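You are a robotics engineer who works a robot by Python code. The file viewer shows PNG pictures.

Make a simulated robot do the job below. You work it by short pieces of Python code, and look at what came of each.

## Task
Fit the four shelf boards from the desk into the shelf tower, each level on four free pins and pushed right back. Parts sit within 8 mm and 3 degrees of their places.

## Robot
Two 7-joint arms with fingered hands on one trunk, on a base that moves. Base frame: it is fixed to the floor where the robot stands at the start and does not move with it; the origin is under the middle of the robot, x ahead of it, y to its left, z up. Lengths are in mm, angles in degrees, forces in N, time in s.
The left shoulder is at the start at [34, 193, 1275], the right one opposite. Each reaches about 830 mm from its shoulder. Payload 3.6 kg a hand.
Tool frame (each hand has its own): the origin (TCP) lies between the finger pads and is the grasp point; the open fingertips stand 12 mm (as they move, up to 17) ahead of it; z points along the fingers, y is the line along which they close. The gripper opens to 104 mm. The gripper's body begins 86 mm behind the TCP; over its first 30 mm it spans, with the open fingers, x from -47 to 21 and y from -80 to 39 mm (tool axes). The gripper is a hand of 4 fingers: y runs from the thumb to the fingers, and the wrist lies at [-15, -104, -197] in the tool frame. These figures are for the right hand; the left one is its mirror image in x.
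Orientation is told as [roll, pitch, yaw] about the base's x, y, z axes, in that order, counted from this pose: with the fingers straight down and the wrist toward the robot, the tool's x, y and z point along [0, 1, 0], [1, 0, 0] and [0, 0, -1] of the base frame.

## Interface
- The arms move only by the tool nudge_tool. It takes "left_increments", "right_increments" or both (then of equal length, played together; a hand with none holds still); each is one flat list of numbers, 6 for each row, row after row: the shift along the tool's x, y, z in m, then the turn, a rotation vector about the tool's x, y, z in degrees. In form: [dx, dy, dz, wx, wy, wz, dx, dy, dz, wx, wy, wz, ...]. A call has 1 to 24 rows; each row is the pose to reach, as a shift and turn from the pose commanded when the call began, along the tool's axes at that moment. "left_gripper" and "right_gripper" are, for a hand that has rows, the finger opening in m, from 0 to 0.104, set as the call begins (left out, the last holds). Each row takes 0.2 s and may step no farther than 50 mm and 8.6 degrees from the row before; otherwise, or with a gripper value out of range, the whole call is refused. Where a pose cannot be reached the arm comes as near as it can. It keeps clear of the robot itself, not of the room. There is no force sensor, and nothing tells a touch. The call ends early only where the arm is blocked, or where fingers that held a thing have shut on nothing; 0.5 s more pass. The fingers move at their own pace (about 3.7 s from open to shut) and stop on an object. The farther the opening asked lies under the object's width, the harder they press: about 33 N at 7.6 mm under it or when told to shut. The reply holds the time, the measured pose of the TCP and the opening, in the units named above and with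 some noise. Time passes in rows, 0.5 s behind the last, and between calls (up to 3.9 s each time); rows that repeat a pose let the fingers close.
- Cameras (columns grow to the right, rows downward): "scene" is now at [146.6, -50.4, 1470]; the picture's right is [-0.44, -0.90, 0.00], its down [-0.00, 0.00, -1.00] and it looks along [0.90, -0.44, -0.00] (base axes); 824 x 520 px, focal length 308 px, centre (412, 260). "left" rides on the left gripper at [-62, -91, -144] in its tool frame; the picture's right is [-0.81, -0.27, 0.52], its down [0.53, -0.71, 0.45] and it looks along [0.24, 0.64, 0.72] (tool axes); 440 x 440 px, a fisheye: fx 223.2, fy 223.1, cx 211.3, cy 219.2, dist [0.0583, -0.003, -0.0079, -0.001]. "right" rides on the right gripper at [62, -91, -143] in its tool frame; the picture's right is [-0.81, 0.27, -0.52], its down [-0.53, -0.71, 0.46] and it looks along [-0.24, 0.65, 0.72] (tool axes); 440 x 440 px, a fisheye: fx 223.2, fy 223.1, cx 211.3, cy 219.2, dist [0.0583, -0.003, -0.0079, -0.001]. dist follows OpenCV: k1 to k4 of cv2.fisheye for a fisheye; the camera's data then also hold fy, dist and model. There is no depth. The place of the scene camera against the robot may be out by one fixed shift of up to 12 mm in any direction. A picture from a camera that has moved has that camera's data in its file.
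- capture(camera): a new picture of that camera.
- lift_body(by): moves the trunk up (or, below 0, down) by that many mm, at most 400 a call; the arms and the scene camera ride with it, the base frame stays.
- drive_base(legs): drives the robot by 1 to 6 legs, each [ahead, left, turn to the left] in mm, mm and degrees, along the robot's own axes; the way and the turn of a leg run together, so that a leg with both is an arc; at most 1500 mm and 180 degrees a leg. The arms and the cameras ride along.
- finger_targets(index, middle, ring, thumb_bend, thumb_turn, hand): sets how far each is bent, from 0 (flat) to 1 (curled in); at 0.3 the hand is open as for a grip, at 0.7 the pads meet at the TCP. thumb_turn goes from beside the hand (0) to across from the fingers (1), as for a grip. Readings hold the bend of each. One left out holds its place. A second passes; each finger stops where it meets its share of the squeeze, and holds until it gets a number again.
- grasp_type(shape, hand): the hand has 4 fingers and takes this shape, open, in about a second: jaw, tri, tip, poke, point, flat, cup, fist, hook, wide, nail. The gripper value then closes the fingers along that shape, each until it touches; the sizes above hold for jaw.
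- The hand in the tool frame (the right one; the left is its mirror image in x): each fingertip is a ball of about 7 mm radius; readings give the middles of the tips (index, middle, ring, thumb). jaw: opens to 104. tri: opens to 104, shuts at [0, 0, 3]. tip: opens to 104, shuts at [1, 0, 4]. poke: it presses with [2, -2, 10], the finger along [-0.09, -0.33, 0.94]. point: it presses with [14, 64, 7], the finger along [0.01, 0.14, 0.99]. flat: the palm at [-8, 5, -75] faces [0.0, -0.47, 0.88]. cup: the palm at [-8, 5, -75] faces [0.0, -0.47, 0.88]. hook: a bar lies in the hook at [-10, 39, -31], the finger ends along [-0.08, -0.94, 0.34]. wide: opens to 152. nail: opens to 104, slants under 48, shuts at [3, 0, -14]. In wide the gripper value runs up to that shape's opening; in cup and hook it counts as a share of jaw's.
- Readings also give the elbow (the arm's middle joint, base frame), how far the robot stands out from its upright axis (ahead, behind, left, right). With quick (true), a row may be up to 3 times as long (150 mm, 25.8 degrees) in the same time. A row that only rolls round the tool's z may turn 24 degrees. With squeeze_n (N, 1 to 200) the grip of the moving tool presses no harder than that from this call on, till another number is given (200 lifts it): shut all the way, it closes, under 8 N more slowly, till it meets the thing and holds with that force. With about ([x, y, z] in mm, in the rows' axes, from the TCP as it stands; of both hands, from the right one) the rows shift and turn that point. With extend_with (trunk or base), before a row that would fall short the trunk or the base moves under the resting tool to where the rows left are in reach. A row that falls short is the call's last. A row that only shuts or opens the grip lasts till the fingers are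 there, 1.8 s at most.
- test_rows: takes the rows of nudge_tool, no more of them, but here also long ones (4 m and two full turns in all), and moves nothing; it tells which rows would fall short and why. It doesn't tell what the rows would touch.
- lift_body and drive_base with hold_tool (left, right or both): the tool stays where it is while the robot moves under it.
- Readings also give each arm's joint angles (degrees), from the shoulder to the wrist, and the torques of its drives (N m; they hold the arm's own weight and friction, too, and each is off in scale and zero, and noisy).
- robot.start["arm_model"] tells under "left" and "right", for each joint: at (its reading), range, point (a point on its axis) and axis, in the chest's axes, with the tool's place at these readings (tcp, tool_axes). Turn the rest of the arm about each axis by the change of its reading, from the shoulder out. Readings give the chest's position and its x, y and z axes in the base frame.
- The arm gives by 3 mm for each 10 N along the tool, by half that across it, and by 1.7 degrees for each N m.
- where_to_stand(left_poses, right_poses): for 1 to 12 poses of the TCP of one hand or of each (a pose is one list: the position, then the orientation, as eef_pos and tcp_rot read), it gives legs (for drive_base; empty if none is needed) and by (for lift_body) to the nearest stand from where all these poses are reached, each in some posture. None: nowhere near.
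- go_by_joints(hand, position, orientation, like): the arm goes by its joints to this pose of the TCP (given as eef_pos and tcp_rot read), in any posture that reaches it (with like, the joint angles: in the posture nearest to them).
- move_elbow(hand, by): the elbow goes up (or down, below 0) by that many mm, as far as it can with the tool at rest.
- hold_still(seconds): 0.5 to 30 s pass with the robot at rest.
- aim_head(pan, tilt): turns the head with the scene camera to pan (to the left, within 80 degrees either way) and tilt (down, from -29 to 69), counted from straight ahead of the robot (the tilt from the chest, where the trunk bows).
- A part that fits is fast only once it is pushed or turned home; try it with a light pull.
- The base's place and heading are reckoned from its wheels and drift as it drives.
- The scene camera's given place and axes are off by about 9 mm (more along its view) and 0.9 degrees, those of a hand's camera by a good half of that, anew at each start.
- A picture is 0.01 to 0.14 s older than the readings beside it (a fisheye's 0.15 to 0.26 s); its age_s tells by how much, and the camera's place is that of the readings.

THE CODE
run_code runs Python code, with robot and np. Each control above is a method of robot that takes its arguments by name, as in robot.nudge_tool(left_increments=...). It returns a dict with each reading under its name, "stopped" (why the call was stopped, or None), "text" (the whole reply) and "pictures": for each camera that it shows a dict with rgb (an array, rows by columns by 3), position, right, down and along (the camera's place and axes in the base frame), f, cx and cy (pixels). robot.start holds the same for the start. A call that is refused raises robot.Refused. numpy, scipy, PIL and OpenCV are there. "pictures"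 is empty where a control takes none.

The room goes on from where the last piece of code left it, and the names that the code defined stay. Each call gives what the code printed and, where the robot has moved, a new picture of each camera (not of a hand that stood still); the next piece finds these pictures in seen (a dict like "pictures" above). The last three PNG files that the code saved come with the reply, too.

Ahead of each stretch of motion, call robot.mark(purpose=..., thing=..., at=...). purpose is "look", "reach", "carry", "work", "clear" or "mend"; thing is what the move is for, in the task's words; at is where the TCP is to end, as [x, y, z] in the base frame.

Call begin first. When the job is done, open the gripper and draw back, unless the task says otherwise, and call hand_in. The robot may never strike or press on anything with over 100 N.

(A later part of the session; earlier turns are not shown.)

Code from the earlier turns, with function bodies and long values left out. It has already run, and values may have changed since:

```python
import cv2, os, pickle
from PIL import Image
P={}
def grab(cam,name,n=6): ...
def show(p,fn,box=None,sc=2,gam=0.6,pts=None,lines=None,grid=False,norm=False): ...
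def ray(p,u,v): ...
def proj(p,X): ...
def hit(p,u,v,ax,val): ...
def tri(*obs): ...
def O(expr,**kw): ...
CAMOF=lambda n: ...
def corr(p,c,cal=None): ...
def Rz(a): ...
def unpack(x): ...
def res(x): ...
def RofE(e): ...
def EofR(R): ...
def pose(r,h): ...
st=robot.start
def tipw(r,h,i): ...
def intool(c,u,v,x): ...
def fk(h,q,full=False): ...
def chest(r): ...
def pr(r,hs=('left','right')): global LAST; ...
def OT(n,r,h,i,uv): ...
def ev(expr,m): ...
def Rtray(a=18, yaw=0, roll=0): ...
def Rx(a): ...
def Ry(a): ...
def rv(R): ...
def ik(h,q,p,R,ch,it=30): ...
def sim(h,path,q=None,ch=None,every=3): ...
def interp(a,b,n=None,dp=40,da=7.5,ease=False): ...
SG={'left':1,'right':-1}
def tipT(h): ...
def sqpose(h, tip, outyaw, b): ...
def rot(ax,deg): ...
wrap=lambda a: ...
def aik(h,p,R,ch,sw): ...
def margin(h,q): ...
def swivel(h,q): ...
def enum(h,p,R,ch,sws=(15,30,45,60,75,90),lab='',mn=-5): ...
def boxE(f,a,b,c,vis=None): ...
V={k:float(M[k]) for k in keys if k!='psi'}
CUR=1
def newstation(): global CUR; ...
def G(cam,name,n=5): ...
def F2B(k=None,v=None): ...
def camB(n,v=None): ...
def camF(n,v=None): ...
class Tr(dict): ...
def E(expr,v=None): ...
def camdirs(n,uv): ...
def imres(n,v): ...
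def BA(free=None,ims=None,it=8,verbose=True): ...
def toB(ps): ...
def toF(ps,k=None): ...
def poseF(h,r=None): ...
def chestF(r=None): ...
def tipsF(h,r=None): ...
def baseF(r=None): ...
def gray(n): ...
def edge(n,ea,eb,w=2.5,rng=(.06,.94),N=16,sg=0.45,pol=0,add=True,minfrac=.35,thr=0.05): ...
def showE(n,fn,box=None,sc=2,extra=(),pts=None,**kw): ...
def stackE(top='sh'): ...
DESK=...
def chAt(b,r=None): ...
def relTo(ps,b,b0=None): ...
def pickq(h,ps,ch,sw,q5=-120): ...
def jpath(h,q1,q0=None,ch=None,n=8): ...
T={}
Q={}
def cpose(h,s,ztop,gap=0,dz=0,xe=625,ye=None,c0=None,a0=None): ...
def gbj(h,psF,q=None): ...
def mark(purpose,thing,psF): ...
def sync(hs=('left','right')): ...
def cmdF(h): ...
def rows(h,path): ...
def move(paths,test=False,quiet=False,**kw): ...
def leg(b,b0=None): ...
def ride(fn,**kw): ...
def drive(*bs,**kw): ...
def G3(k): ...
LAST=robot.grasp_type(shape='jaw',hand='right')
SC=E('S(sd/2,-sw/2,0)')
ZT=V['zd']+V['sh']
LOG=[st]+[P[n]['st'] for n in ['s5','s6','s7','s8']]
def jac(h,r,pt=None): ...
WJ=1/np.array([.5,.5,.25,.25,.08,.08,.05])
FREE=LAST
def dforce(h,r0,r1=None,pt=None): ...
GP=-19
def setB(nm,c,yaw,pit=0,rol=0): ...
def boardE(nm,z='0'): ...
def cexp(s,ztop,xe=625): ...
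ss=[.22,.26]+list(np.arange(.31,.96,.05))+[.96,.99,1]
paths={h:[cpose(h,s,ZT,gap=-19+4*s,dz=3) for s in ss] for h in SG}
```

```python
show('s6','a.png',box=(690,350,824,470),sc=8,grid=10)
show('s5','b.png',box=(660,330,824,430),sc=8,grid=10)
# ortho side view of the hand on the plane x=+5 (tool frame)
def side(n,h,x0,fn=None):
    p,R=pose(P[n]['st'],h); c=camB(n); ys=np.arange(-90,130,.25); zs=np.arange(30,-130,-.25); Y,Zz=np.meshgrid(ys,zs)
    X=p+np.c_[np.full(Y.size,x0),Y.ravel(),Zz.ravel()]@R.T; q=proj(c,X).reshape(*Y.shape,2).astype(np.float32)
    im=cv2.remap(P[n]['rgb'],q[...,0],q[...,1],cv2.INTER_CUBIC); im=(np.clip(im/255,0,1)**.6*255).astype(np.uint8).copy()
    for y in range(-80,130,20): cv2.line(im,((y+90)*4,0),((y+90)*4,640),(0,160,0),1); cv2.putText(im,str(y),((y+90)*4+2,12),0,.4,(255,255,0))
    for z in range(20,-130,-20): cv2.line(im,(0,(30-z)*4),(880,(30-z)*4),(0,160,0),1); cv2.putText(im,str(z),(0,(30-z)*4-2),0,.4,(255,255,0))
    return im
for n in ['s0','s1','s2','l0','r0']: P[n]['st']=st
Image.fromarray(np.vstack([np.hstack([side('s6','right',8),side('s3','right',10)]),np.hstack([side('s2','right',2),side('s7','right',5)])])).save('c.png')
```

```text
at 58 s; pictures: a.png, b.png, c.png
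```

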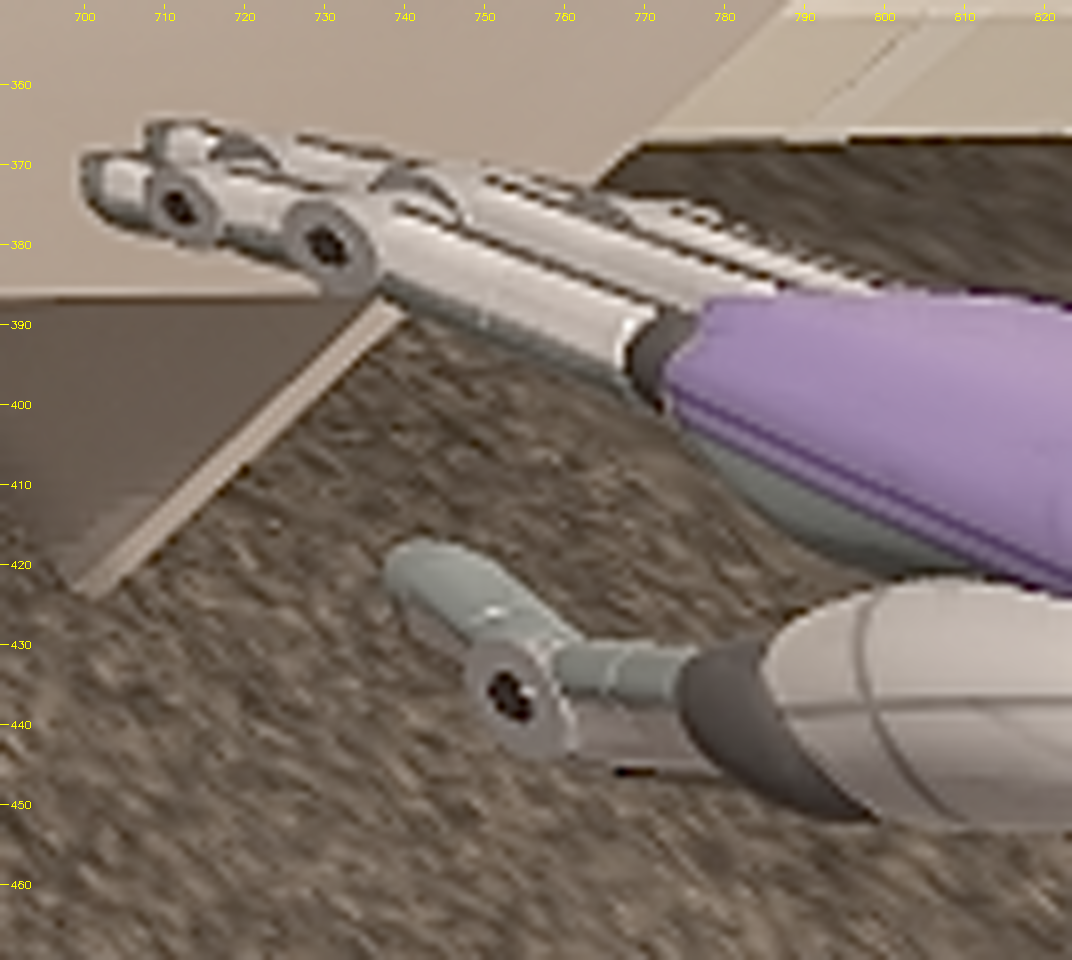

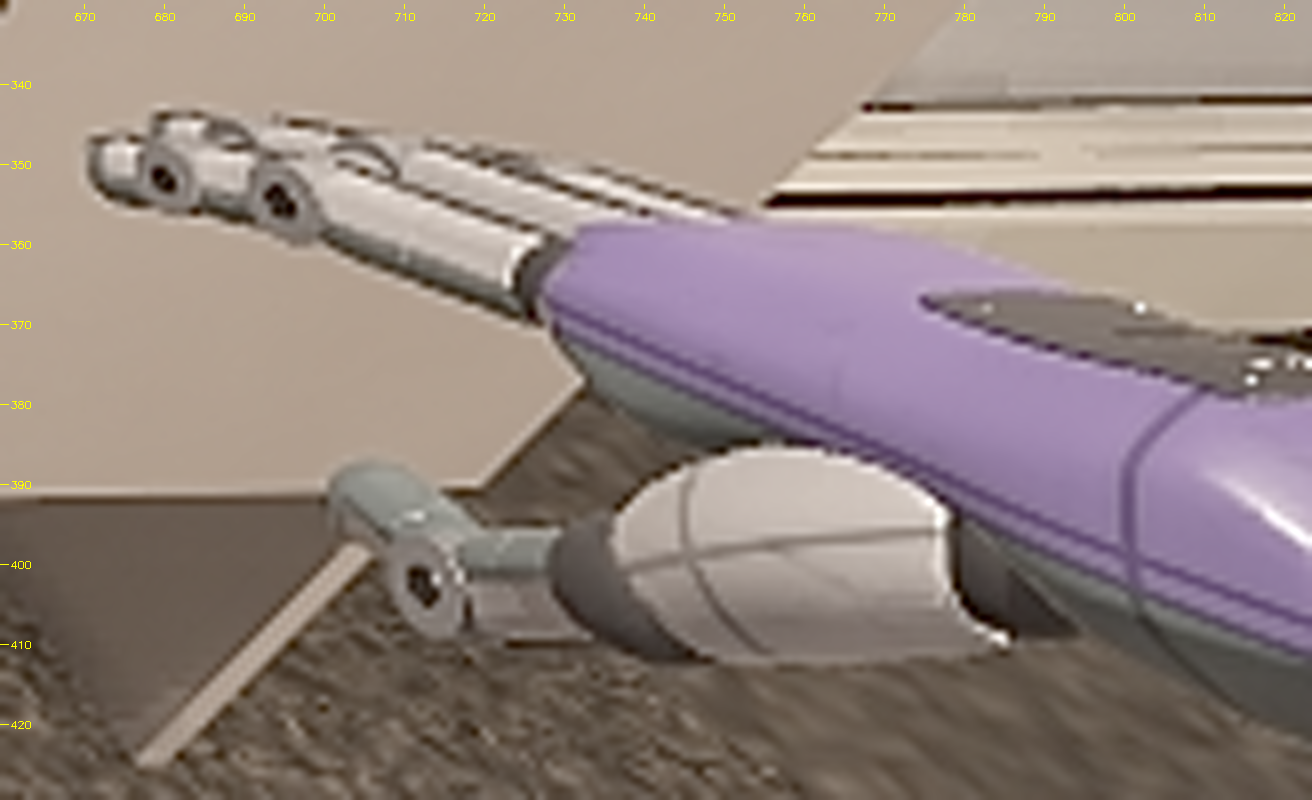

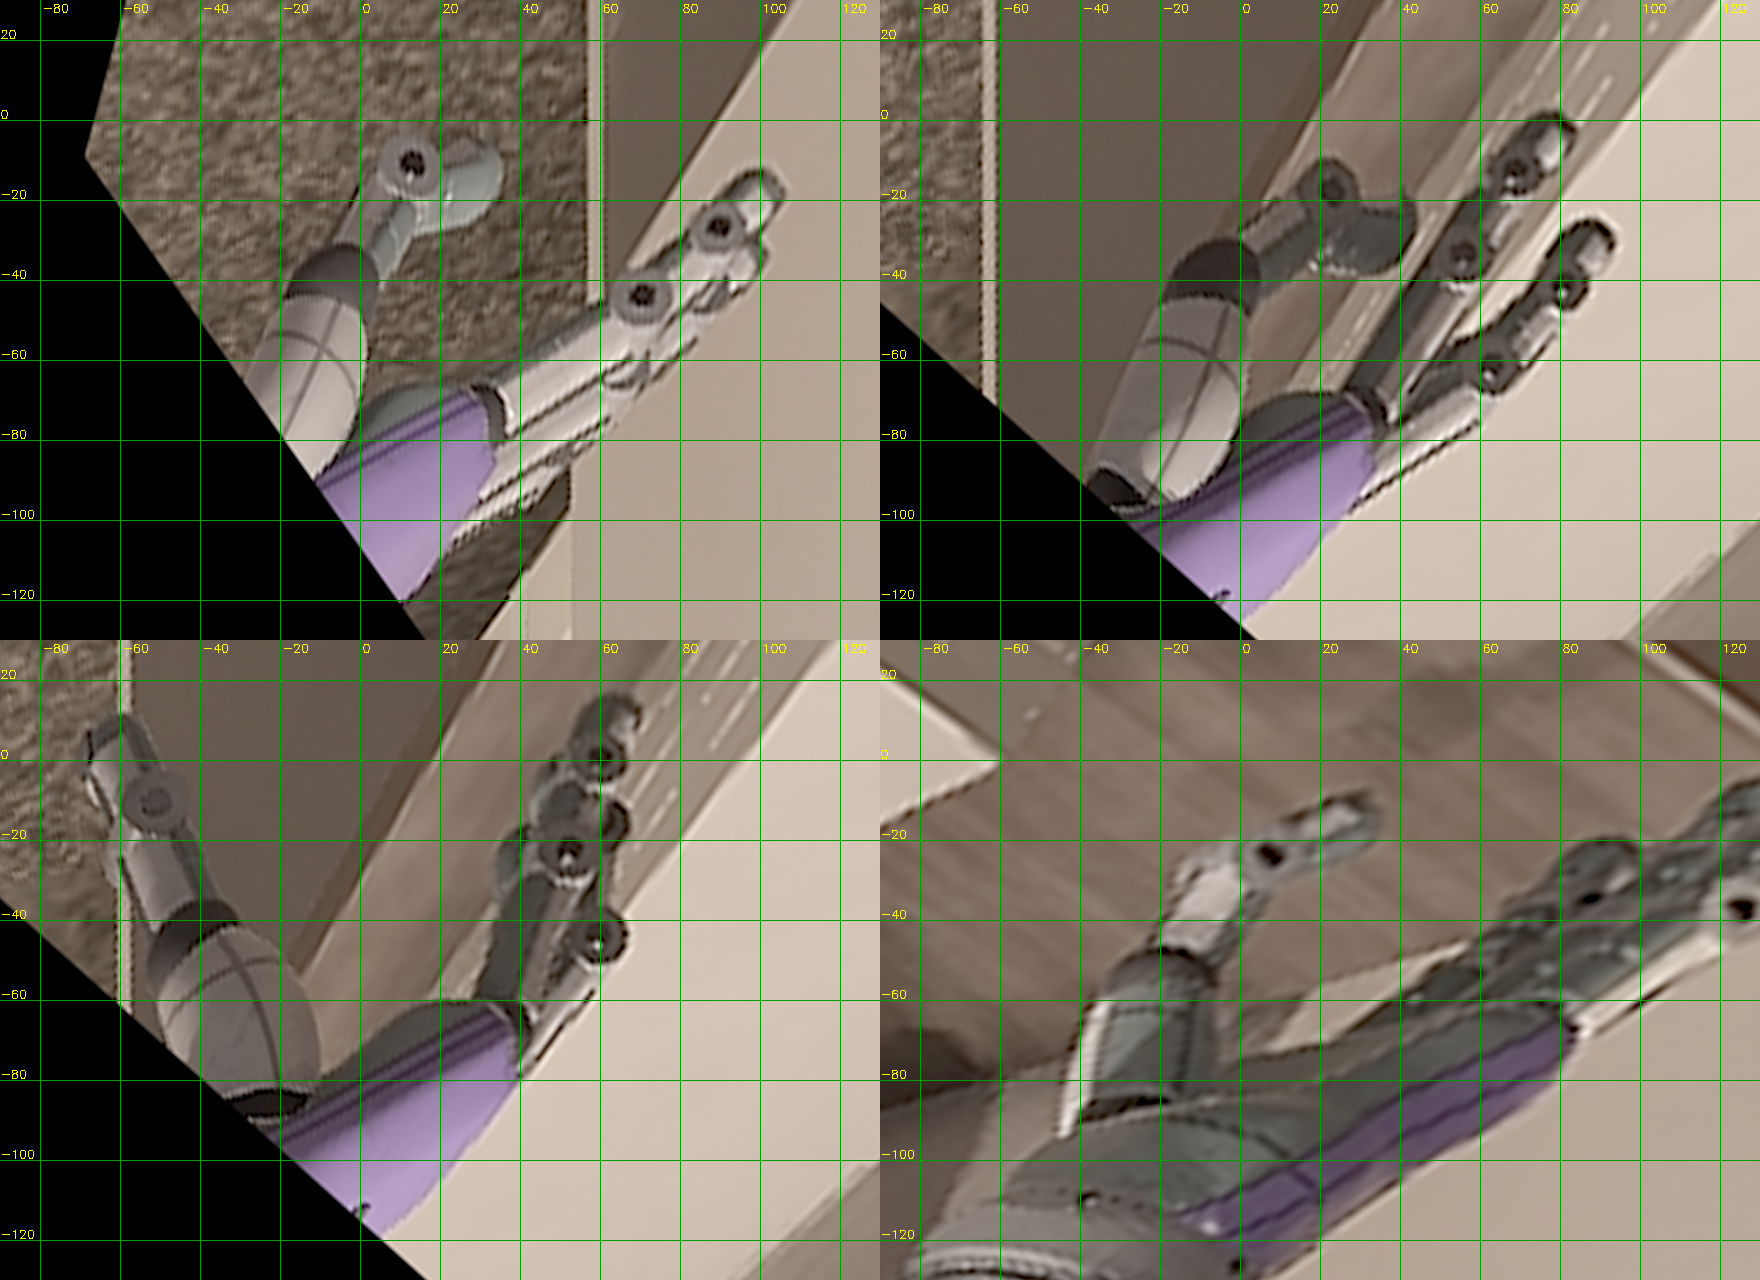

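```python
paths={h:[cpose(h,1,ZT,gap=g,dz=dz) for g,dz in ((-9,1),(-2,0),(6,1),(12,12),(15,35),(15,55))] for h in SG}
mark('clear','top shelf board',paths['left'][-1])
r=move(paths); LOG.append(r)
G3(12)
def tray(h,edge,a=23,yaw=0,du=0,dw=0,dy=125,pit=0,rol=0):
    """edge: middle of the board's front top edge. The thumb's crook (13,-27) sits at it, offset by du ahead / dw up"""
    Rb=Rz(yaw)@Ry(pit)@Rx(rol); R=Rb@Rtray(a)
    return np.array(edge,float)+Rb@[du,SG[h]*dy,dw]-R@np.array([0,13.,-27.]),R
BT=np.array([-125,SC[1],0]); EDGE=np.array([406,SC[1],ZT])
for h in SG:
    T[h]=tray(h,EDGE,a=34,du=-115,dw=3); Q[h]=pickq(h,T[h],chAt(BT),40); print(Q[h].round(0),pickq(h,tray(h,EDGE),chAt(BT),40).round(0)); jpath(h,Q[h],ch=chAt(BT))
```

```text
left [451.8, -751.3, 908.9] [0.0, 20.0, -179.0] w 99.6 jaw [0.3, 0.3, 0.3, 0.33, 0.97] [[-5.8, 59.0, 3.0], [11.1, 58.1, 4.6], [26.8, 59.3, 0.1], [-0.1, -59.2, 2.1]]
   q [101.1, 2.3, -81.6, 108.3, -87.7, 98.1, 106.0] tau [14.26, -2.64, 4.57, 1.35, 0.22, -0.03, -0.01] elb [517.9, -483.3, 1076.3]
right [822.0, -705.0, 908.3] [0.2, 20.0, 1.0] w 95.6 jaw [0.31, 0.32, 0.3, 0.35, 0.97] [[5.4, 56.1, 3.4], [-10.8, 56.4, 4.4], [-27.0, 59.9, -0.5], [0.4, -58.7, 1.1]]
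   q [113.9, 5.0, -86.4, 36.6, -104.3, 73.8, -147.0] tau [21.69, -0.31, 4.17, -0.3, -0.05, -0.31, -0.03] elb [532.7, -849.2, 1141.7]
t 60.1 trunk [-398.0, 139.0] base [143.8, -667.9, 1.0] chest [200.1, -666.2, 1173.5] [0.8792, 0.016, -0.4762] out [758.0, 260.0, 260.0, 260.0]
   lag left [0.2 1.1 0.3] [ 0.  -0.  -0.1]
   lag right [-0.2  0.4 -0.3] [ 0.2 -0.  -0.2]
[  12.   19.  -37.   99. -125.  -52.  -51.] [  36.   12.  -39.   69. -132.  -61.  -35.]
   left tcp [ 181. -794.  909.] tip [ 128. -804.  885.] wr [ 212. -809. 1130.] elb [ 249. -527. 1075.] dev 0
   left tcp [ 170. -882.  902.] tip [ 113. -896.  891.] wr [ 229. -794. 1098.] elb [ 228. -515. 1021.] dev 89
   left tcp [ 194. -947.  924.] tip [ 137. -966.  918.] wr [ 241. -775. 1059.] elb [ 197. -502.  972.] dev 154
   left tcp [ 249. -967.  950.] tip [ 198. -998.  945.] wr [ 247. -753. 1012.] elb [ 157. -490.  931.] dev 191
   left tcp [ 315. -938.  960.] tip [ 277. -983.  953.] wr [ 242. -727.  960.] elb [ 110. -477.  897.] dev 203
   left tcp [ 366. -866.  948.] tip [ 350. -922.  937.] wr [ 225. -698.  906.] elb [  57. -464.  874.] dev 201
   left tcp [ 381. -769.  921.] tip [ 393. -825.  902.] wr [ 195. -666.  853.] elb [   1. -451.  861.] dev 168
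   left tcp [ 356. -668.  891.] tip [ 392. -707.  865.] wr [ 152. -631.  805.] elb [ -56. -438.  859.] dev 96
   left tcp [ 295. -579.  870.] tip [ 346. -590.  841.] wr [  98. -594.  765.] elb [-111. -424.  869.] dev 0
[  12.   20.  -37.   99. -125.  -52.  -51.] [  36.   13.  -39.   69. -132.  -61.  -35.]
   right tcp [ 553. -753.  909.] tip [ 607. -763.  885.] wr [ 522. -768. 1130.] elb [ 262. -894. 1141.] dev 0
   right tcp [ 534. -676.  827.] tip [ 588. -684.  802.] wr [ 493. -754. 1033.] elb [ 250. -904. 1076.] dev 113
   right tcp [ 504. -609.  783.] tip [ 556. -615.  755.] wr [ 450. -745.  952.] elb [ 224. -915. 1015.] dev 196
   right tcp [ 473. -566.  772.] tip [ 523. -571.  739.] wr [ 397. -742.  887.] elb [ 186. -926.  961.] dev 241
   right tcp [ 448. -558.  785.] tip [ 494. -560.  747.] wr [ 339. -746.  838.] elb [ 137. -937.  917.] dev 246
   right tcp [ 427. -588.  807.] tip [ 470. -585.  766.] wr [ 279. -755.  802.] elb [  80. -949.  884.] dev 214
   right tcp [ 400. -651.  829.] tip [ 443. -643.  789.] wr [ 218. -771.  779.] elb [  17. -960.  865.] dev 154
   right tcp [ 358. -736.  849.] tip [ 404. -726.  813.] wr [ 158. -791.  766.] elb [ -48. -972.  860.] dev 78
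   right tcp [ 295. -829.  870.] tip [ 346. -819.  841.] wr [  99. -814.  765.] elb [-112. -984.  869.] dev 0
at 64 s; pictures: scene, right, left
```

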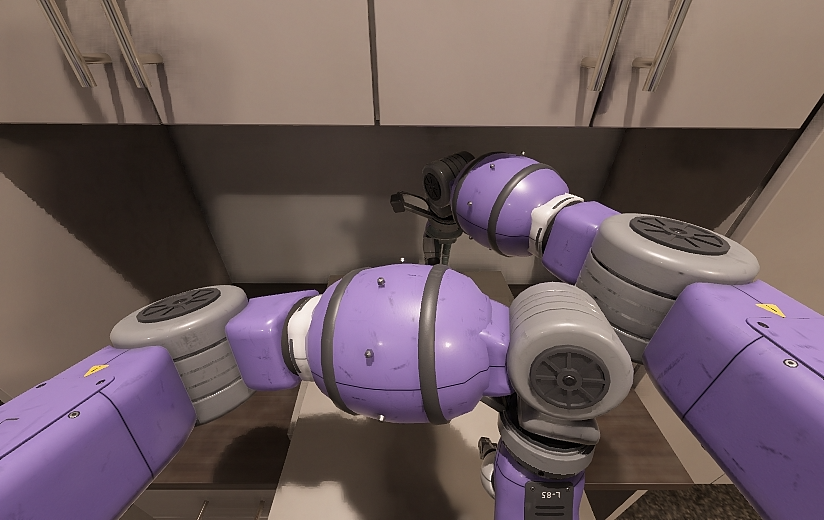

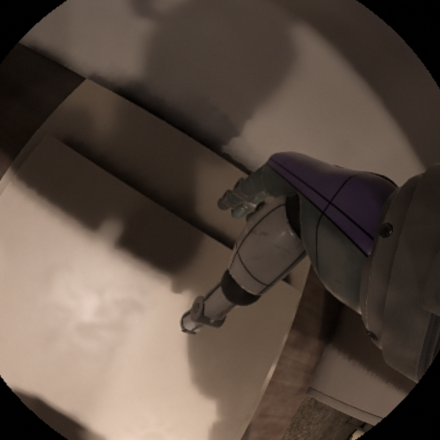

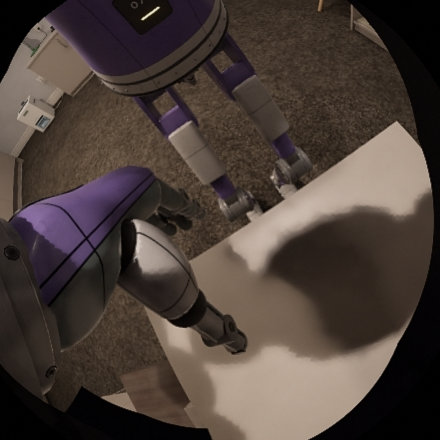

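```python
for tip,oy,b in [((330,-960,920),-100,45),((300,-960,920),-120,60),((320,-900,900),-135,70)]:
    ps=sqpose('right',tip,oy,b); q=pickq('right',ps,chAt(BT),85); print(tip,q.round(0)); jpath('right',Q['right'],q0=q,ch=chAt(BT),n=6)
```

```text
(330, -960, 920) [110.  66. -78. 112. -87.  89. -34.]
   right tcp [ 347. -923.  964.] tip [ 330. -960.  920.] wr [ 321. -985. 1178.] elb [  100. -1170.  1149.] dev 0
   right tcp [ 388. -822.  926.] tip [ 382. -843.  870.] wr [ 332. -948. 1102.] elb [  123. -1148.  1096.] dev 87
   right tcp [ 406. -737.  911.] tip [ 410. -738.  852.] wr [ 323. -912. 1022.] elb [  123. -1121.  1032.] dev 150
   right tcp [ 411. -692.  914.] tip [ 425. -674.  859.] wr [ 294. -880.  944.] elb [   96. -1091.   967.] dev 184
   right tcp [ 403. -700.  915.] tip [ 430. -672.  870.] wr [ 245. -853.  873.] elb [   44. -1057.   912.] dev 174
   right tcp [ 371. -754.  900.] tip [ 411. -728.  864.] wr [ 180. -831.  812.] elb [  -28. -1022.   878.] dev 111
   right tcp [ 295. -829.  870.] tip [ 346. -819.  841.] wr [  99. -814.  765.] elb [-112. -984.  869.] dev 0
(300, -960, 920) [ 84.  82. -54. 124. -84.  73. -20.]
   right tcp [ 322. -943.  973.] tip [ 300. -960.  920.] wr [  250. -1038.  1162.] elb [   13. -1202.  1142.] dev 0
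   right tcp [ 373. -866.  951.] tip [ 364. -870.  893.] wr [  273. -1008.  1092.] elb [   44. -1186.  1091.] dev 72
   right tcp [ 402. -806.  940.] tip [ 405. -795.  881.] wr [ 277. -975. 1016.] elb [   54. -1160.  1031.] dev 120
   right tcp [ 412. -775.  932.] tip [ 427. -751.  879.] wr [ 259. -939.  940.] elb [   40. -1125.   971.] dev 141
   right tcp [ 401. -774.  919.] tip [ 430. -745.  875.] wr [ 222. -900.  869.] elb [    4. -1084.   919.] dev 128
   right tcp [ 364. -797.  897.] tip [ 406. -773.  862.] wr [ 167. -858.  809.] elb [  -49. -1036.   884.] dev 80
   right tcp [ 295. -829.  870.] tip [ 346. -819.  841.] wr [  99. -814.  765.] elb [-112. -984.  869.] dev 0
(320, -900, 900) [  83.   80.  -61.  133. -103.   57.    8.]
   right tcp [ 339. -896.  957.] tip [ 320. -900.  900.] wr [ 223. -991. 1122.] elb [   22. -1199.  1130.] dev 0
   right tcp [ 366. -817.  953.] tip [ 357. -809.  894.] wr [ 243. -967. 1066.] elb [   49. -1181.  1080.] dev 74
   right tcp [ 380. -764.  957.] tip [ 382. -742.  901.] wr [ 249. -940. 1002.] elb [   55. -1154.  1022.] dev 124
   right tcp [ 385. -745.  958.] tip [ 400. -711.  910.] wr [ 237. -910.  936.] elb [   39. -1120.   964.] dev 143
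   right tcp [ 379. -756.  945.] tip [ 408. -720.  907.] wr [ 207. -880.  872.] elb [    3. -1080.   916.] dev 126
   right tcp [ 352. -789.  914.] tip [ 395. -761.  883.] wr [ 161. -848.  813.] elb [  -50. -1034.   883.] dev 76
   right tcp [ 295. -829.  870.] tip [ 346. -819.  841.] wr [  99. -814.  765.] elb [-112. -984.  869.] dev 0
at 64 s; pictures: none, as the robot has not moved
```

```python
mark('reach','top shelf board (front edge)',tray('left',EDGE))
drive(BT)
for h in SG:
    T[h]=tray(h,EDGE,a=34,du=-122,dw=8); Q[h]=pickq(h,T[h],chestF(),40)
gbj('left',T['left'],Q['left']); sync(); LOG.append(LAST)
MID=sqpose('right',(280,-950,925),-120,60)
pth=interp(cmdF('right'),MID,da=8)
move({'right':pth},test=True)
```

```text
legs [[-258.1, -31.1, 0.09]]
left [195.3, -785.4, 909.3] [-0.1, 20.1, -178.8] w 99.4 jaw [0.3, 0.3, 0.3, 0.33, 0.97] [[-5.8, 59.0, 3.0], [11.4, 58.9, 3.8], [26.8, 59.3, 0.1], [-0.1, -59.2, 2.1]]
   q [101.2, 2.3, -81.6, 108.2, -87.6, 98.1, 106.0] tau [14.07, -1.7, 4.82, 1.42, 0.14, -0.1, -0.04] elb [260.6, -519.6, 1074.3]
right [565.5, -735.9, 908.4] [0.2, 20.0, 1.2] w 95.8 jaw [0.31, 0.3, 0.3, 0.35, 0.97] [[5.4, 56.1, 3.4], [-11.2, 58.7, 3.8], [-27.0, 59.9, -0.5], [0.4, -58.7, 1.1]]
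   q [113.9, 4.9, -86.4, 36.4, -104.3, 73.8, -147.1] tau [21.43, -0.05, 4.14, 0.35, -0.18, -0.39, 0.07] elb [276.9, -885.1, 1140.3]
t 66.5 trunk [-398.0, 138.0] base [-112.0, -703.9, 1.4] chest [-57.2, -700.8, 1173.5] [0.8794, 0.02, -0.4757] out [759.0, 260.0, 260.0, 260.0]
Traceback (most recent call last):
  File "code32", line 6, in <module>
    gbj('left',T['left'],Q['left']); sync(); LOG.append(LAST)
    ~~~^^^^^^^^^^^^^^^^^^^^^^^^^^^^
  File "code22", line 9, in gbj
    r=robot.go_by_joints(hand=h,position=[float(x) for x in p],orientation=[float(x) for x in EofR(R)],**kw); pr(r,[h]); return r
Refused: it found no way there; nothing moved
at 67 s; pictures: scene, right, left
```

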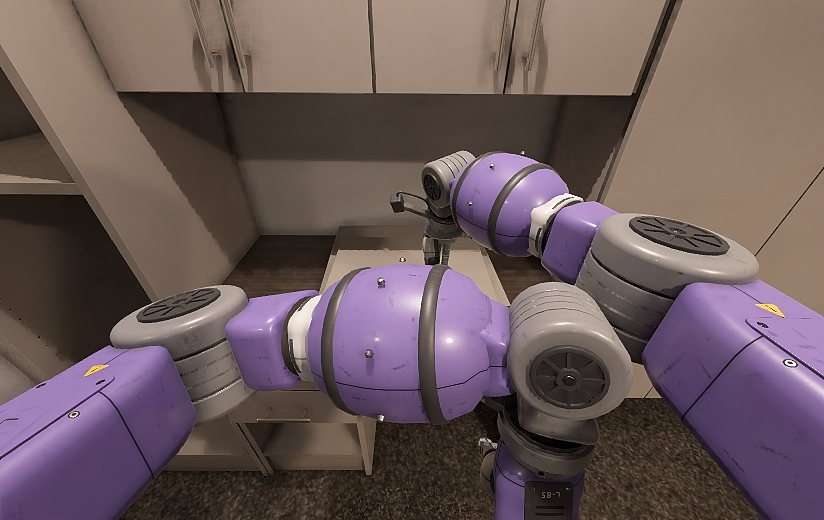

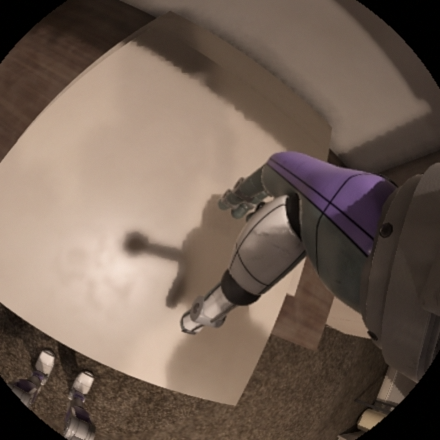

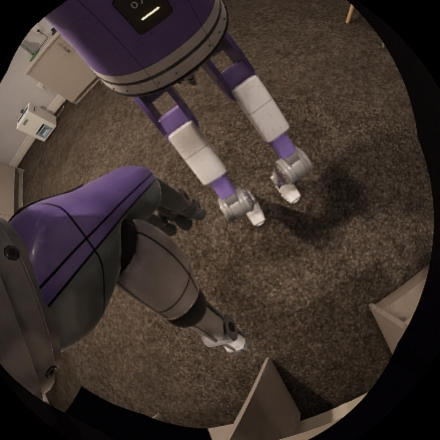

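```python
G3(13)
MIDS={h:sqpose(h,(285,SC[1]+SG[h]*240,915),SG[h]*120,58) for h in SG}
paths={h:interp(cmdF(h),MIDS[h],n=17) for h in SG}
for h in SG: print([pickq(h,p,chestF(),85).round(0).tolist() for p in paths[h][::4]])
move(paths,test=True)
```

```text
[[108.0, 6.0, -87.0, 112.0, -84.0, 92.0, 102.0], [110.0, 24.0, -86.0, 127.0, -89.0, 92.0, 86.0], [111.0, 44.0, -83.0, 136.0, -93.0, 89.0, 60.0], [107.0, 66.0, -78.0, 138.0, -94.0, 82.0, 25.0], [90.0, 81.0, -60.0, 129.0, -87.0, 74.0, -14.0]]
[[113.0, 11.0, -85.0, 47.0, -105.0, 77.0, -136.0], [113.0, 30.0, -84.0, 75.0, -101.0, 81.0, -100.0], [111.0, 48.0, -83.0, 96.0, -95.0, 81.0, -69.0], [107.0, 65.0, -78.0, 114.0, -91.0, 78.0, -40.0], [86.0, 82.0, -56.0, 129.0, -87.0, 74.0, -15.0]]
every row is in reach
left fingertips at the last pose, as now bent (base frame): [[306.0, -447.0, 915.0], [292.0, -456.0, 914.0], [277.0, -461.0, 916.0], [333.0, -502.0, 1015.0]]
right fingertips at the last pose, as now bent (base frame): [[315.0, -944.0, 916.0], [300.0, -936.0, 914.0], [284.0, -931.0, 916.0], [339.0, -889.0, 1016.0]]
at 73 s; pictures: scene
```

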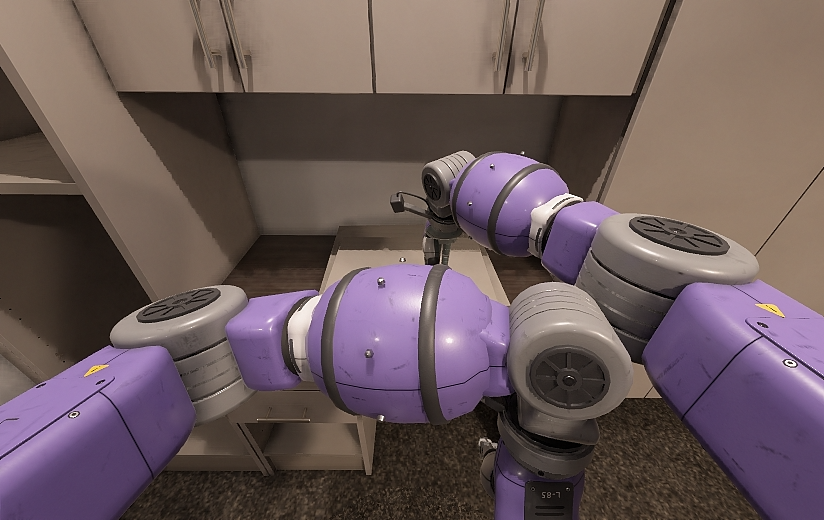

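```python
MIDS={h:sqpose(h,(285,SC[1]+SG[h]*235,895),SG[h]*122,60) for h in SG}
paths={h:interp(cmdF(h),MIDS[h],n=17) for h in SG}
r=move(paths); LOG.append(r)
G3(14)
for h in SG: jpath(h,Q[h],n=6)
showE('s14','a.png',box=(150,150,650,450),sc=3,extra=boardE('b11')+stackE('sh*.75'))
```

```text
left [314.9, -477.3, 947.9] [0.3, 60.1, 123.4] w 99.4 jaw [0.3, 0.3, 0.3, 0.33, 0.97] [[-5.8, 59.0, 3.0], [11.4, 58.9, 3.8], [26.8, 59.3, 0.1], [-0.1, -59.2, 2.1]]
   q [96.6, 82.5, -72.7, 129.5, -89.9, 65.9, -12.5] tau [9.15, 3.83, 4.64, 0.67, -0.18, -0.34, -0.04] elb [13.5, -201.7, 1147.2]
right [322.2, -912.3, 947.6] [-0.5, 60.0, -121.3] w 95.8 jaw [0.31, 0.3, 0.3, 0.35, 0.97] [[5.4, 56.1, 3.4], [-11.2, 58.7, 3.8], [-27.0, 59.9, -0.5], [0.4, -58.7, 1.1]]
   q [95.3, 83.6, -71.6, 129.9, -89.8, 65.6, -12.8] tau [8.73, 3.34, 6.37, -0.28, 0.11, -0.31, -0.06] elb [33.3, -1200.2, 1145.3]
t 78.6 trunk [-398.0, 138.0] base [-112.3, -703.9, 1.4] chest [-56.7, -701.0, 1173.6] [0.8791, 0.0201, -0.4762] out [459.0, 260.0, 566.0, 567.0]
   lag left [ 0.1 -0.2  0.2] [-0.2  0.1  0.1]
   lag right [-0.9  1.5 -0.1] [0.1 0.2 0. ]
   left tcp [ 309. -485.  947.] tip [ 286. -469.  894.] wr [ 234. -393. 1136.] elb [  14. -204. 1147.] dev 0
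   left tcp [ 350. -571.  936.] tip [ 340. -566.  877.] wr [ 257. -426. 1077.] elb [  53. -221. 1102.] dev 69
   left tcp [ 372. -640.  936.] tip [ 374. -652.  878.] wr [ 261. -461. 1011.] elb [  68. -248. 1041.] dev 120
   left tcp [ 381. -676.  942.] tip [ 394. -703.  890.] wr [ 246. -497.  943.] elb [  56. -282.  977.] dev 149
   left tcp [ 377. -671.  938.] tip [ 405. -704.  897.] wr [ 213. -531.  877.] elb [  16. -324.  921.] dev 141
   left tcp [ 351. -632.  914.] tip [ 392. -660.  882.] wr [ 161. -564.  818.] elb [ -45. -371.  883.] dev 90
   left tcp [ 289. -580.  875.] tip [ 339. -590.  845.] wr [  92. -595.  770.] elb [-118. -423.  871.] dev 0
   right tcp [ 308. -922.  947.] tip [ 285. -938.  894.] wr [  233. -1014.  1136.] elb [   12. -1202.  1148.] dev 0
   right tcp [ 350. -837.  936.] tip [ 340. -841.  877.] wr [ 256. -982. 1077.] elb [   52. -1185.  1103.] dev 69
   right tcp [ 372. -768.  937.] tip [ 374. -756.  878.] wr [ 261. -947. 1011.] elb [   67. -1160.  1043.] dev 120
   right tcp [ 381. -733.  942.] tip [ 395. -706.  890.] wr [ 246. -912.  943.] elb [   55. -1126.   979.] dev 149
   right tcp [ 377. -739.  938.] tip [ 405. -705.  897.] wr [ 212. -877.  877.] elb [   16. -1085.   923.] dev 141
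   right tcp [ 351. -777.  914.] tip [ 393. -749.  881.] wr [ 161. -845.  818.] elb [  -45. -1038.   885.] dev 90
   right tcp [ 289. -830.  875.] tip [ 339. -819.  845.] wr [  92. -815.  770.] elb [-118. -987.  872.] dev 0
at 82 s; pictures: scene, right, left, a.png
```

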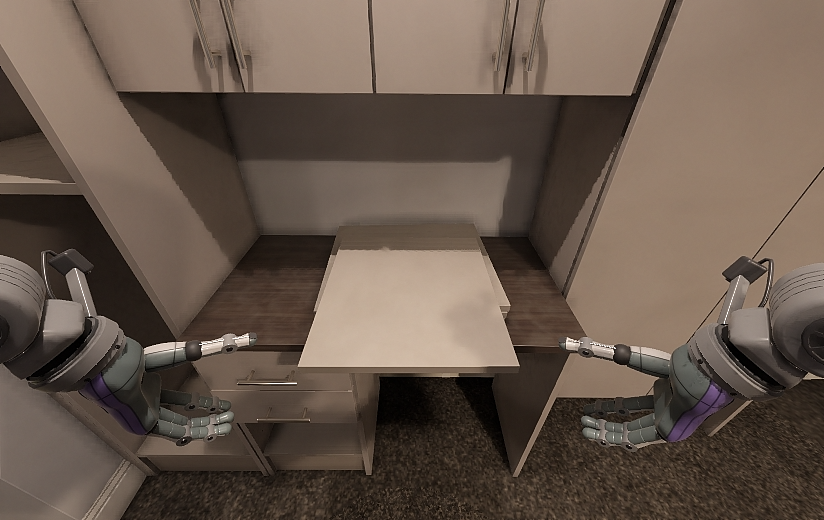

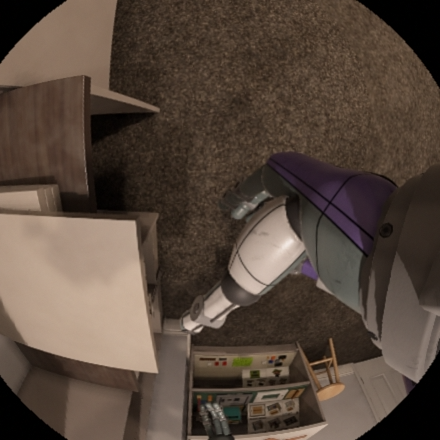

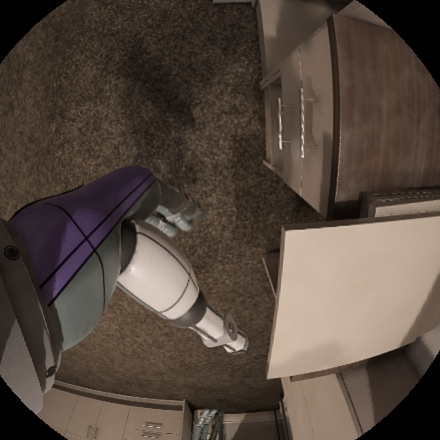

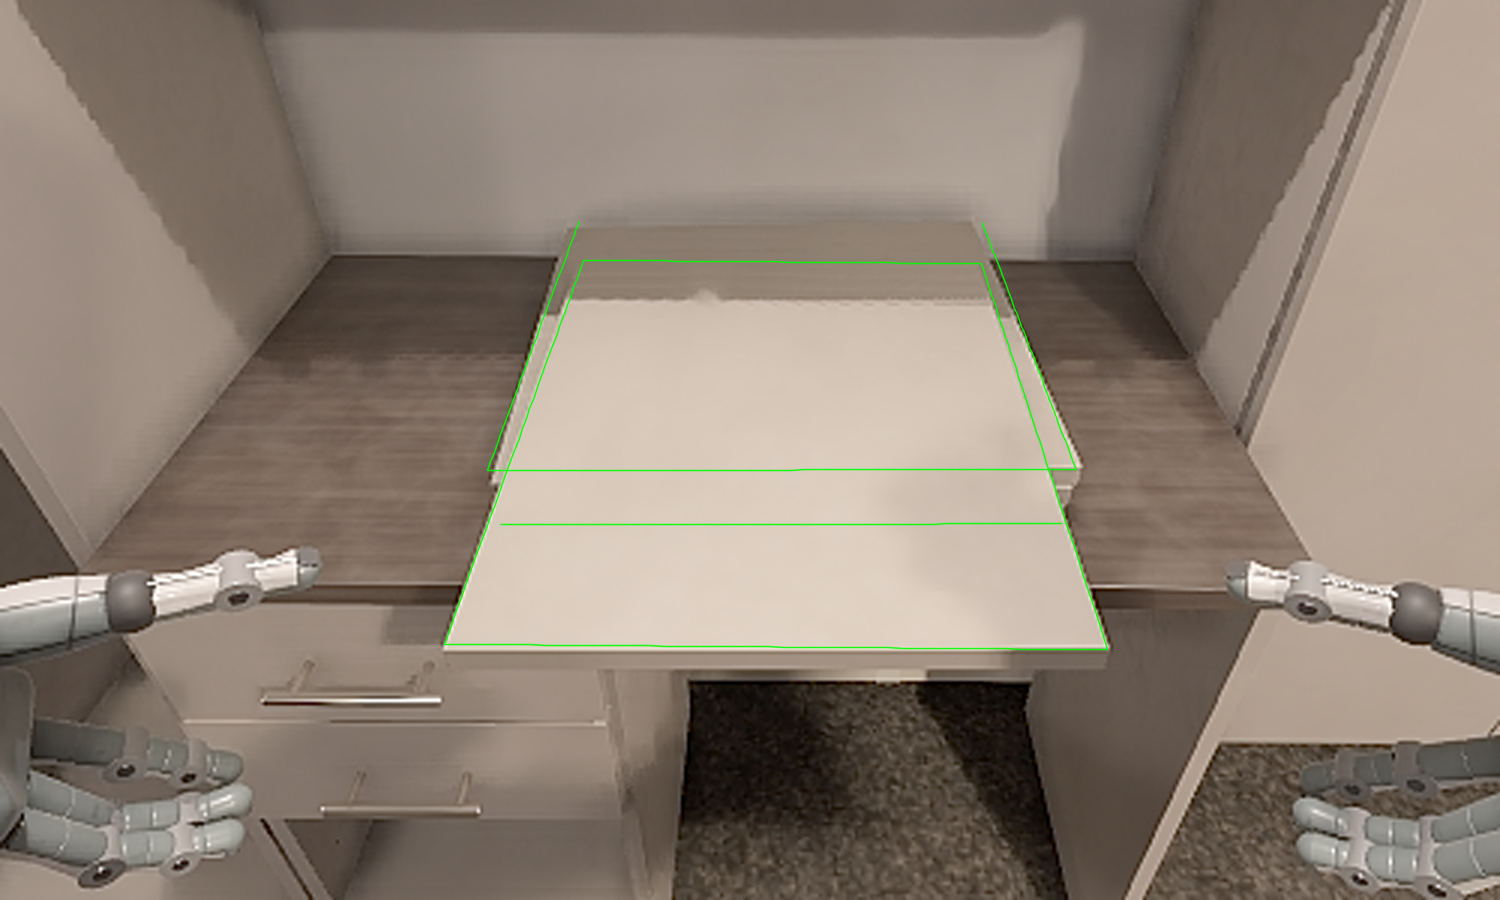

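```python
def bkeys(nm,full=False): return [nm+k for k in (['x','y','yaw']+(['z','pit','rol'] if full else []))]
def skeys(): return [f'a{CUR}',f'tx{CUR}',f'ty{CUR}']
setB('b14',*cexp(1,ZT))
for rep in range(2):
    print([edge('s14',a,b,w=3) for a,b in boardE('b14')[:3]+DESK])
    for n in ['l14','r14']: print([edge(n,a,b,w=4) for a,b in boardE('b14')[:3]+DESK[:1]])
    SD=BA(free=skeys()+bkeys('b14'),ims=['s14','l14','r14'])
def frontF(nm): return E(f"B('{nm}',-sw/2,0,0)")
EDGE=frontF('b14'); YW=V['b14yaw']; print(EDGE,YW)
for h in SG:
    T[h]=tray(h,EDGE,a=36,du=-122,dw=8,yaw=YW); Q[h]=pickq(h,T[h],chestF(),40)
    gbj(h,T[h],Q[h])
    LAST=robot.finger_targets(index=0,middle=0,ring=0,thumb_bend=1.0,hand=h)
sync(); LOG.append(LAST); pr(LAST)
```

```text
[(14, 1.35), (16, -0.86), (15, -0.42), None, (16, 0.14), (16, 0.15), (13, -0.53), (15, -0.48), (16, -0.82), (16, -0.17)]
[(14, 1.31), (10, 0.21), (16, 0.4), None]
[(16, 1.78), (16, -1.61), (9, -0.85), None]
a3=1.16±0.1 b14x=624.15±1.5 b14y=-704.59±0.8 b14yaw=0.51±0.2 tx3=-5.24±2.3 ty3=3.67±2.1
rms {'s14': 0.15, 'l14': 0.16, 'r14': 0.42}
[(14, -0.04), (15, -0.16), (16, 0.05), None, (16, -0.06), (16, 0.07), (13, 0.01), (15, 0.03), (16, -0.06), (16, -0.0)]
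[(14, -0.12), (10, 0.1), (16, 0.12), None]
[(16, 0.14), (16, -0.62), (9, 0.16), None]
a3=1.16±0.1 b14x=624.19±1.5 b14y=-704.58±0.8 b14yaw=0.52±0.2 tx3=-5.27±2.3 ty3=3.63±2.1
rms {'s14': 0.15, 'l14': 0.19, 'r14': 0.43}
[ 406.621 -706.539  837.584] 0.5158993147962141
Traceback (most recent call last):
  File "code35", line 13, in <module>
    gbj(h,T[h],Q[h])
    ~~~^^^^^^^^^^^^^
  File "code22", line 9, in gbj
    r=robot.go_by_joints(hand=h,position=[float(x) for x in p],orientation=[float(x) for x in EofR(R)],**kw); pr(r,[h]); return r
Refused: it found no way there; nothing moved
at 85 s; pictures: scene
```

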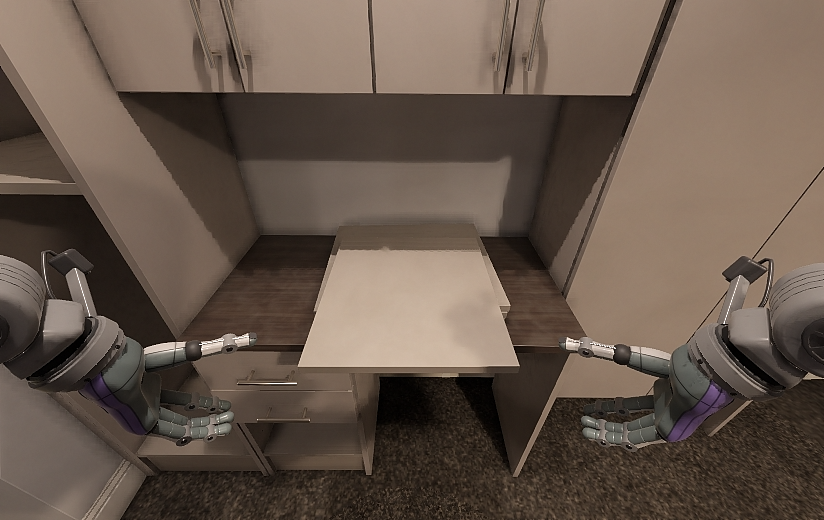

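```python
for du in (-122,-60,0):
    move({'left':interp(cmdF('left'),tray('left',EDGE,a=36,du=du,dw=8),n=20)},test=True)
for du in (-122,-60,0):
    ps=toB(tray('left',EDGE,a=36,du=du,dw=8)); print(robot.where_to_stand(left_poses=[list(ps[0])+list(EofR(ps[1]))])['text'])
show('l12','a.png',box=(20,0,320,240),sc=4,grid=20)
c=camF('l12'); cp,cR=toF(chest(P['l12']['st']),2)
print(cR.T@(c['position']-cp))
for uv in [(75,58),(100,85),(150,92),(200,62),(226,20)]:
    o,d=ray(c,*uv); o=cR.T@(o-cp); d=cR.T@d; print(uv,(o+d*(0-o[0])/d[0]).round(0),(o+d*(100-o[0])/d[0]).round(0))
```

```text
every row is in reach
left fingertips at the last pose, as now bent (base frame): [[346.0, -565.0, 842.0], [347.0, -582.0, 843.0], [346.0, -598.0, 839.0], [251.0, -573.0, 911.0]]
every row is in reach
left fingertips at the last pose, as now bent (base frame): [[409.0, -564.0, 842.0], [409.0, -581.0, 843.0], [408.0, -597.0, 839.0], [313.0, -571.0, 911.0]]
every row is in reach
left fingertips at the last pose, as now bent (base frame): [[469.0, -563.0, 842.0], [469.0, -580.0, 843.0], [468.0, -596.0, 839.0], [373.0, -570.0, 911.0]]
legs: []
by: 0.0
legs: []
by: 0.0
legs: []
by: 0.0
[294.666 -27.222  43.566]
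(75, 58) [   0. -124. -236.] [ 100.  -91. -141.]
(100, 85) [   0. -148. -338.] [ 100. -107. -209.]
(150, 92) [   0. -100. -506.] [ 100.  -75. -319.]
(200, 62) [   0.   53. -544.] [ 100.   26. -345.]
(226, 20) [   0.  148. -434.] [ 100.   89. -272.]
at 88 s; pictures: scene, a.png
```

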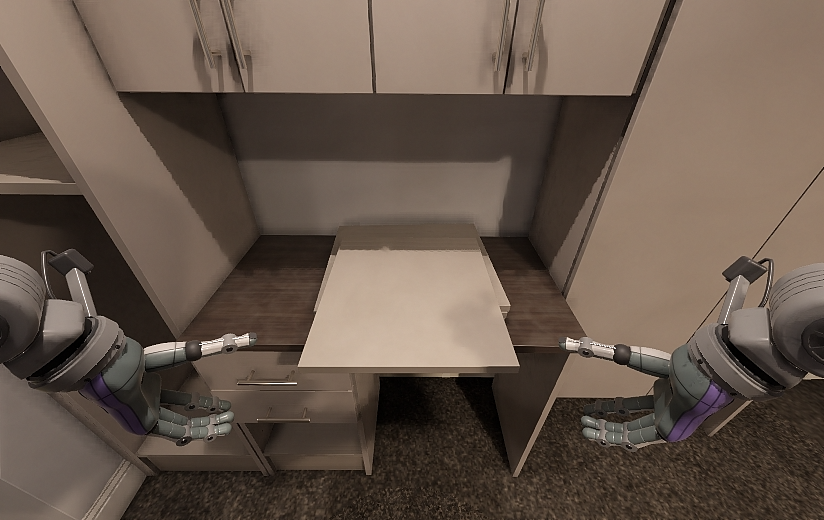

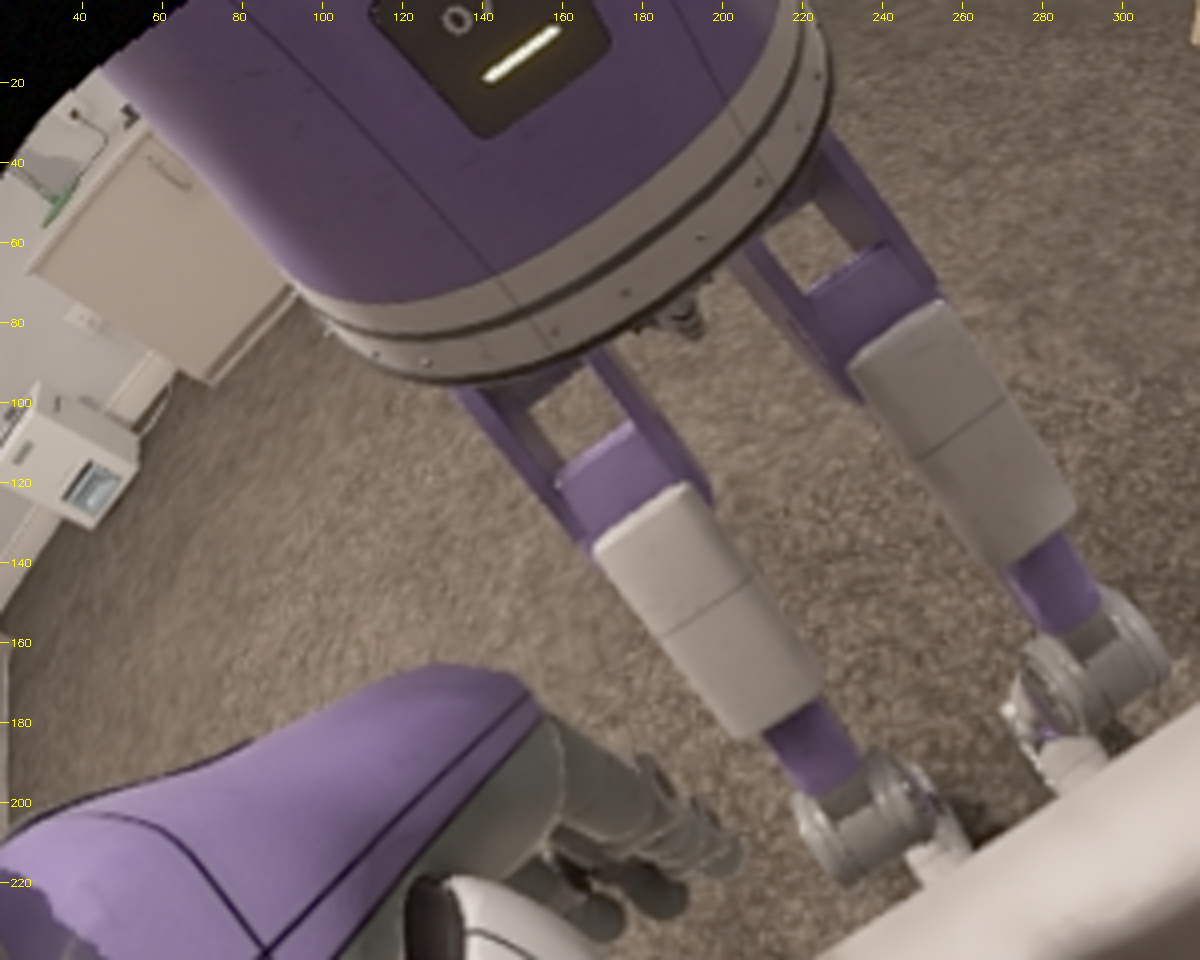

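```python
h='left'; pth=interp(cmdF(h),T[h],n=20)
q=sim(h,pth,ch=chestF(),every=1); print(swivel(h,q))
for sw in (85,70,55,40):
    print(sw,[pickq(h,p,chestF(),sw,-90)[4:].round(0).tolist() for p in pth[1::2]])
```

```text
left 0 [ 94.  85. -74. 133. -95.  59.  -9.] err 0 0 elb [   4. -202. 1149.] wr [ 218. -396. 1124.]
left 1 [  92.   87.  -76.  136. -101.   52.   -4.] err 0 0 elb [  -6. -201. 1151.] wr [ 201. -398. 1110.]
left 2 [  90.   89.  -78.  139. -110.   45.    3.] err 0 0 elb [ -14. -200. 1152.] wr [ 185. -402. 1095.]
left 3 [  87.   89.  -80.  141. -122.   40.   12.] err 0 0 elb [ -19. -199. 1152.] wr [ 169. -406. 1079.]
left 4 [  84.   89.  -82.  143. -137.   35.   23.] err 0 0 elb [ -21. -199. 1149.] wr [ 155. -412. 1063.]
left 5 [  81.   89.  -85.  143. -154.   33.   38.] err 8 1 elb [ -19. -199. 1145.] wr [ 144. -416. 1043.]
left 6 [  69.   87.  -78.  143. -163.   34.   53.] err 27 10 elb [ -17. -200. 1135.] wr [ 133. -421. 1023.]
left 7 [  52.   85.  -67.  143. -163.   39.   65.] err 81 29 elb [ -18. -202. 1121.] wr [ 117. -428. 1001.]
left 8 [  31.   83.  -54.  143. -163.   49.   75.] err 161 47 elb [ -30. -204. 1105.] wr [  90. -433.  976.]
left 9 [  11.   83.  -45.  143. -163.   63.   82.] err 271 67 elb [ -48. -204. 1099.] wr [  51. -433.  952.]
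left 10 [   2.   91.  -52.  143. -163.   94.   91.] err 430 95 elb [ -44. -199. 1135.] wr [  -3. -411.  943.]
left 11 [   2.   95.  -47.  143. -163.  108.   84.] err 435 103 elb [ -31. -198. 1157.] wr [  19. -399.  955.]
left 12 [   7.   86.  -57.  143. -163.  112.   80.] err 444 108 elb [ -51. -201. 1116.] wr [  -3. -424.  938.]
left 13 [  20.   82.  -77.  143. -163.  114.   83.] err 467 114 elb [ -54. -206. 1093.] wr [ -34. -442.  928.]
left 14 [  39.   76. -108.  143. -163.  114.   91.] err 485 118 elb [ -40. -215. 1060.] wr [ -71. -468.  922.]
left 15 [  89.   26. -146.  143. -163.  114.  136.] err 255 75 elb [ 176. -370.  997.] wr [ -20. -571.  927.]
left 16 [ 109.  -20. -146.  133. -163.  114.  171.] err 195 44 elb [ 232. -633. 1095.] wr [  -5. -693.  940.]
left 17 [ 106.  -21. -146.  129. -163.  114.  171.] err 207 48 elb [ 224. -639. 1077.] wr [ -14. -706.  927.]
left 18 [ 102.  -21. -146.  123. -163.  114.  171.] err 203 49 elb [ 220. -636. 1061.] wr [  -8. -724.  905.]
left 19 [  99.  -20. -146.  116. -163.  114.  171.] err 195 50 elb [ 215. -631. 1044.] wr [   2. -741.  881.]
178.10234300123702
85 [[-102.0, 56.0, -5.0], [-120.0, 44.0, 8.0], [-149.0, 35.0, 30.0], [-5.0, -36.0, -122.0], [-33.0, -43.0, -102.0], [-52.0, -52.0, -91.0], [-66.0, -61.0, -84.0], [-76.0, -69.0, -78.0], [-84.0, -77.0, -72.0], [-91.0, -85.0, -66.0]]
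70 [[-105.0, 70.0, -9.0], [-118.0, 56.0, -1.0], [-138.0, 44.0, 12.0], [-168.0, 37.0, 33.0], [-20.0, -36.0, -123.0], [-47.0, -41.0, -104.0], [-67.0, -48.0, -91.0], [-81.0, -55.0, -81.0], [-92.0, -64.0, -72.0], [-100.0, -73.0, -65.0]]
55 [[-108.0, 83.0, -13.0], [-118.0, 69.0, -9.0], [-133.0, 54.0, -2.0], [-154.0, 42.0, 11.0], [-3.0, -33.0, -148.0], [-37.0, -31.0, -122.0], [-66.0, -35.0, -99.0], [-86.0, -42.0, -83.0], [-100.0, -51.0, -71.0], [-110.0, -61.0, -62.0]]
40 [[-113.0, 97.0, -18.0], [-120.0, 82.0, -16.0], [-130.0, 65.0, -13.0], [-145.0, 49.0, -7.0], [-165.0, 35.0, 6.0], [-17.0, -25.0, -150.0], [-59.0, -22.0, -113.0], [-93.0, -28.0, -83.0], [-112.0, -39.0, -66.0], [-122.0, -51.0, -56.0]]
at 88 s; pictures: none, as the robot has not moved
```

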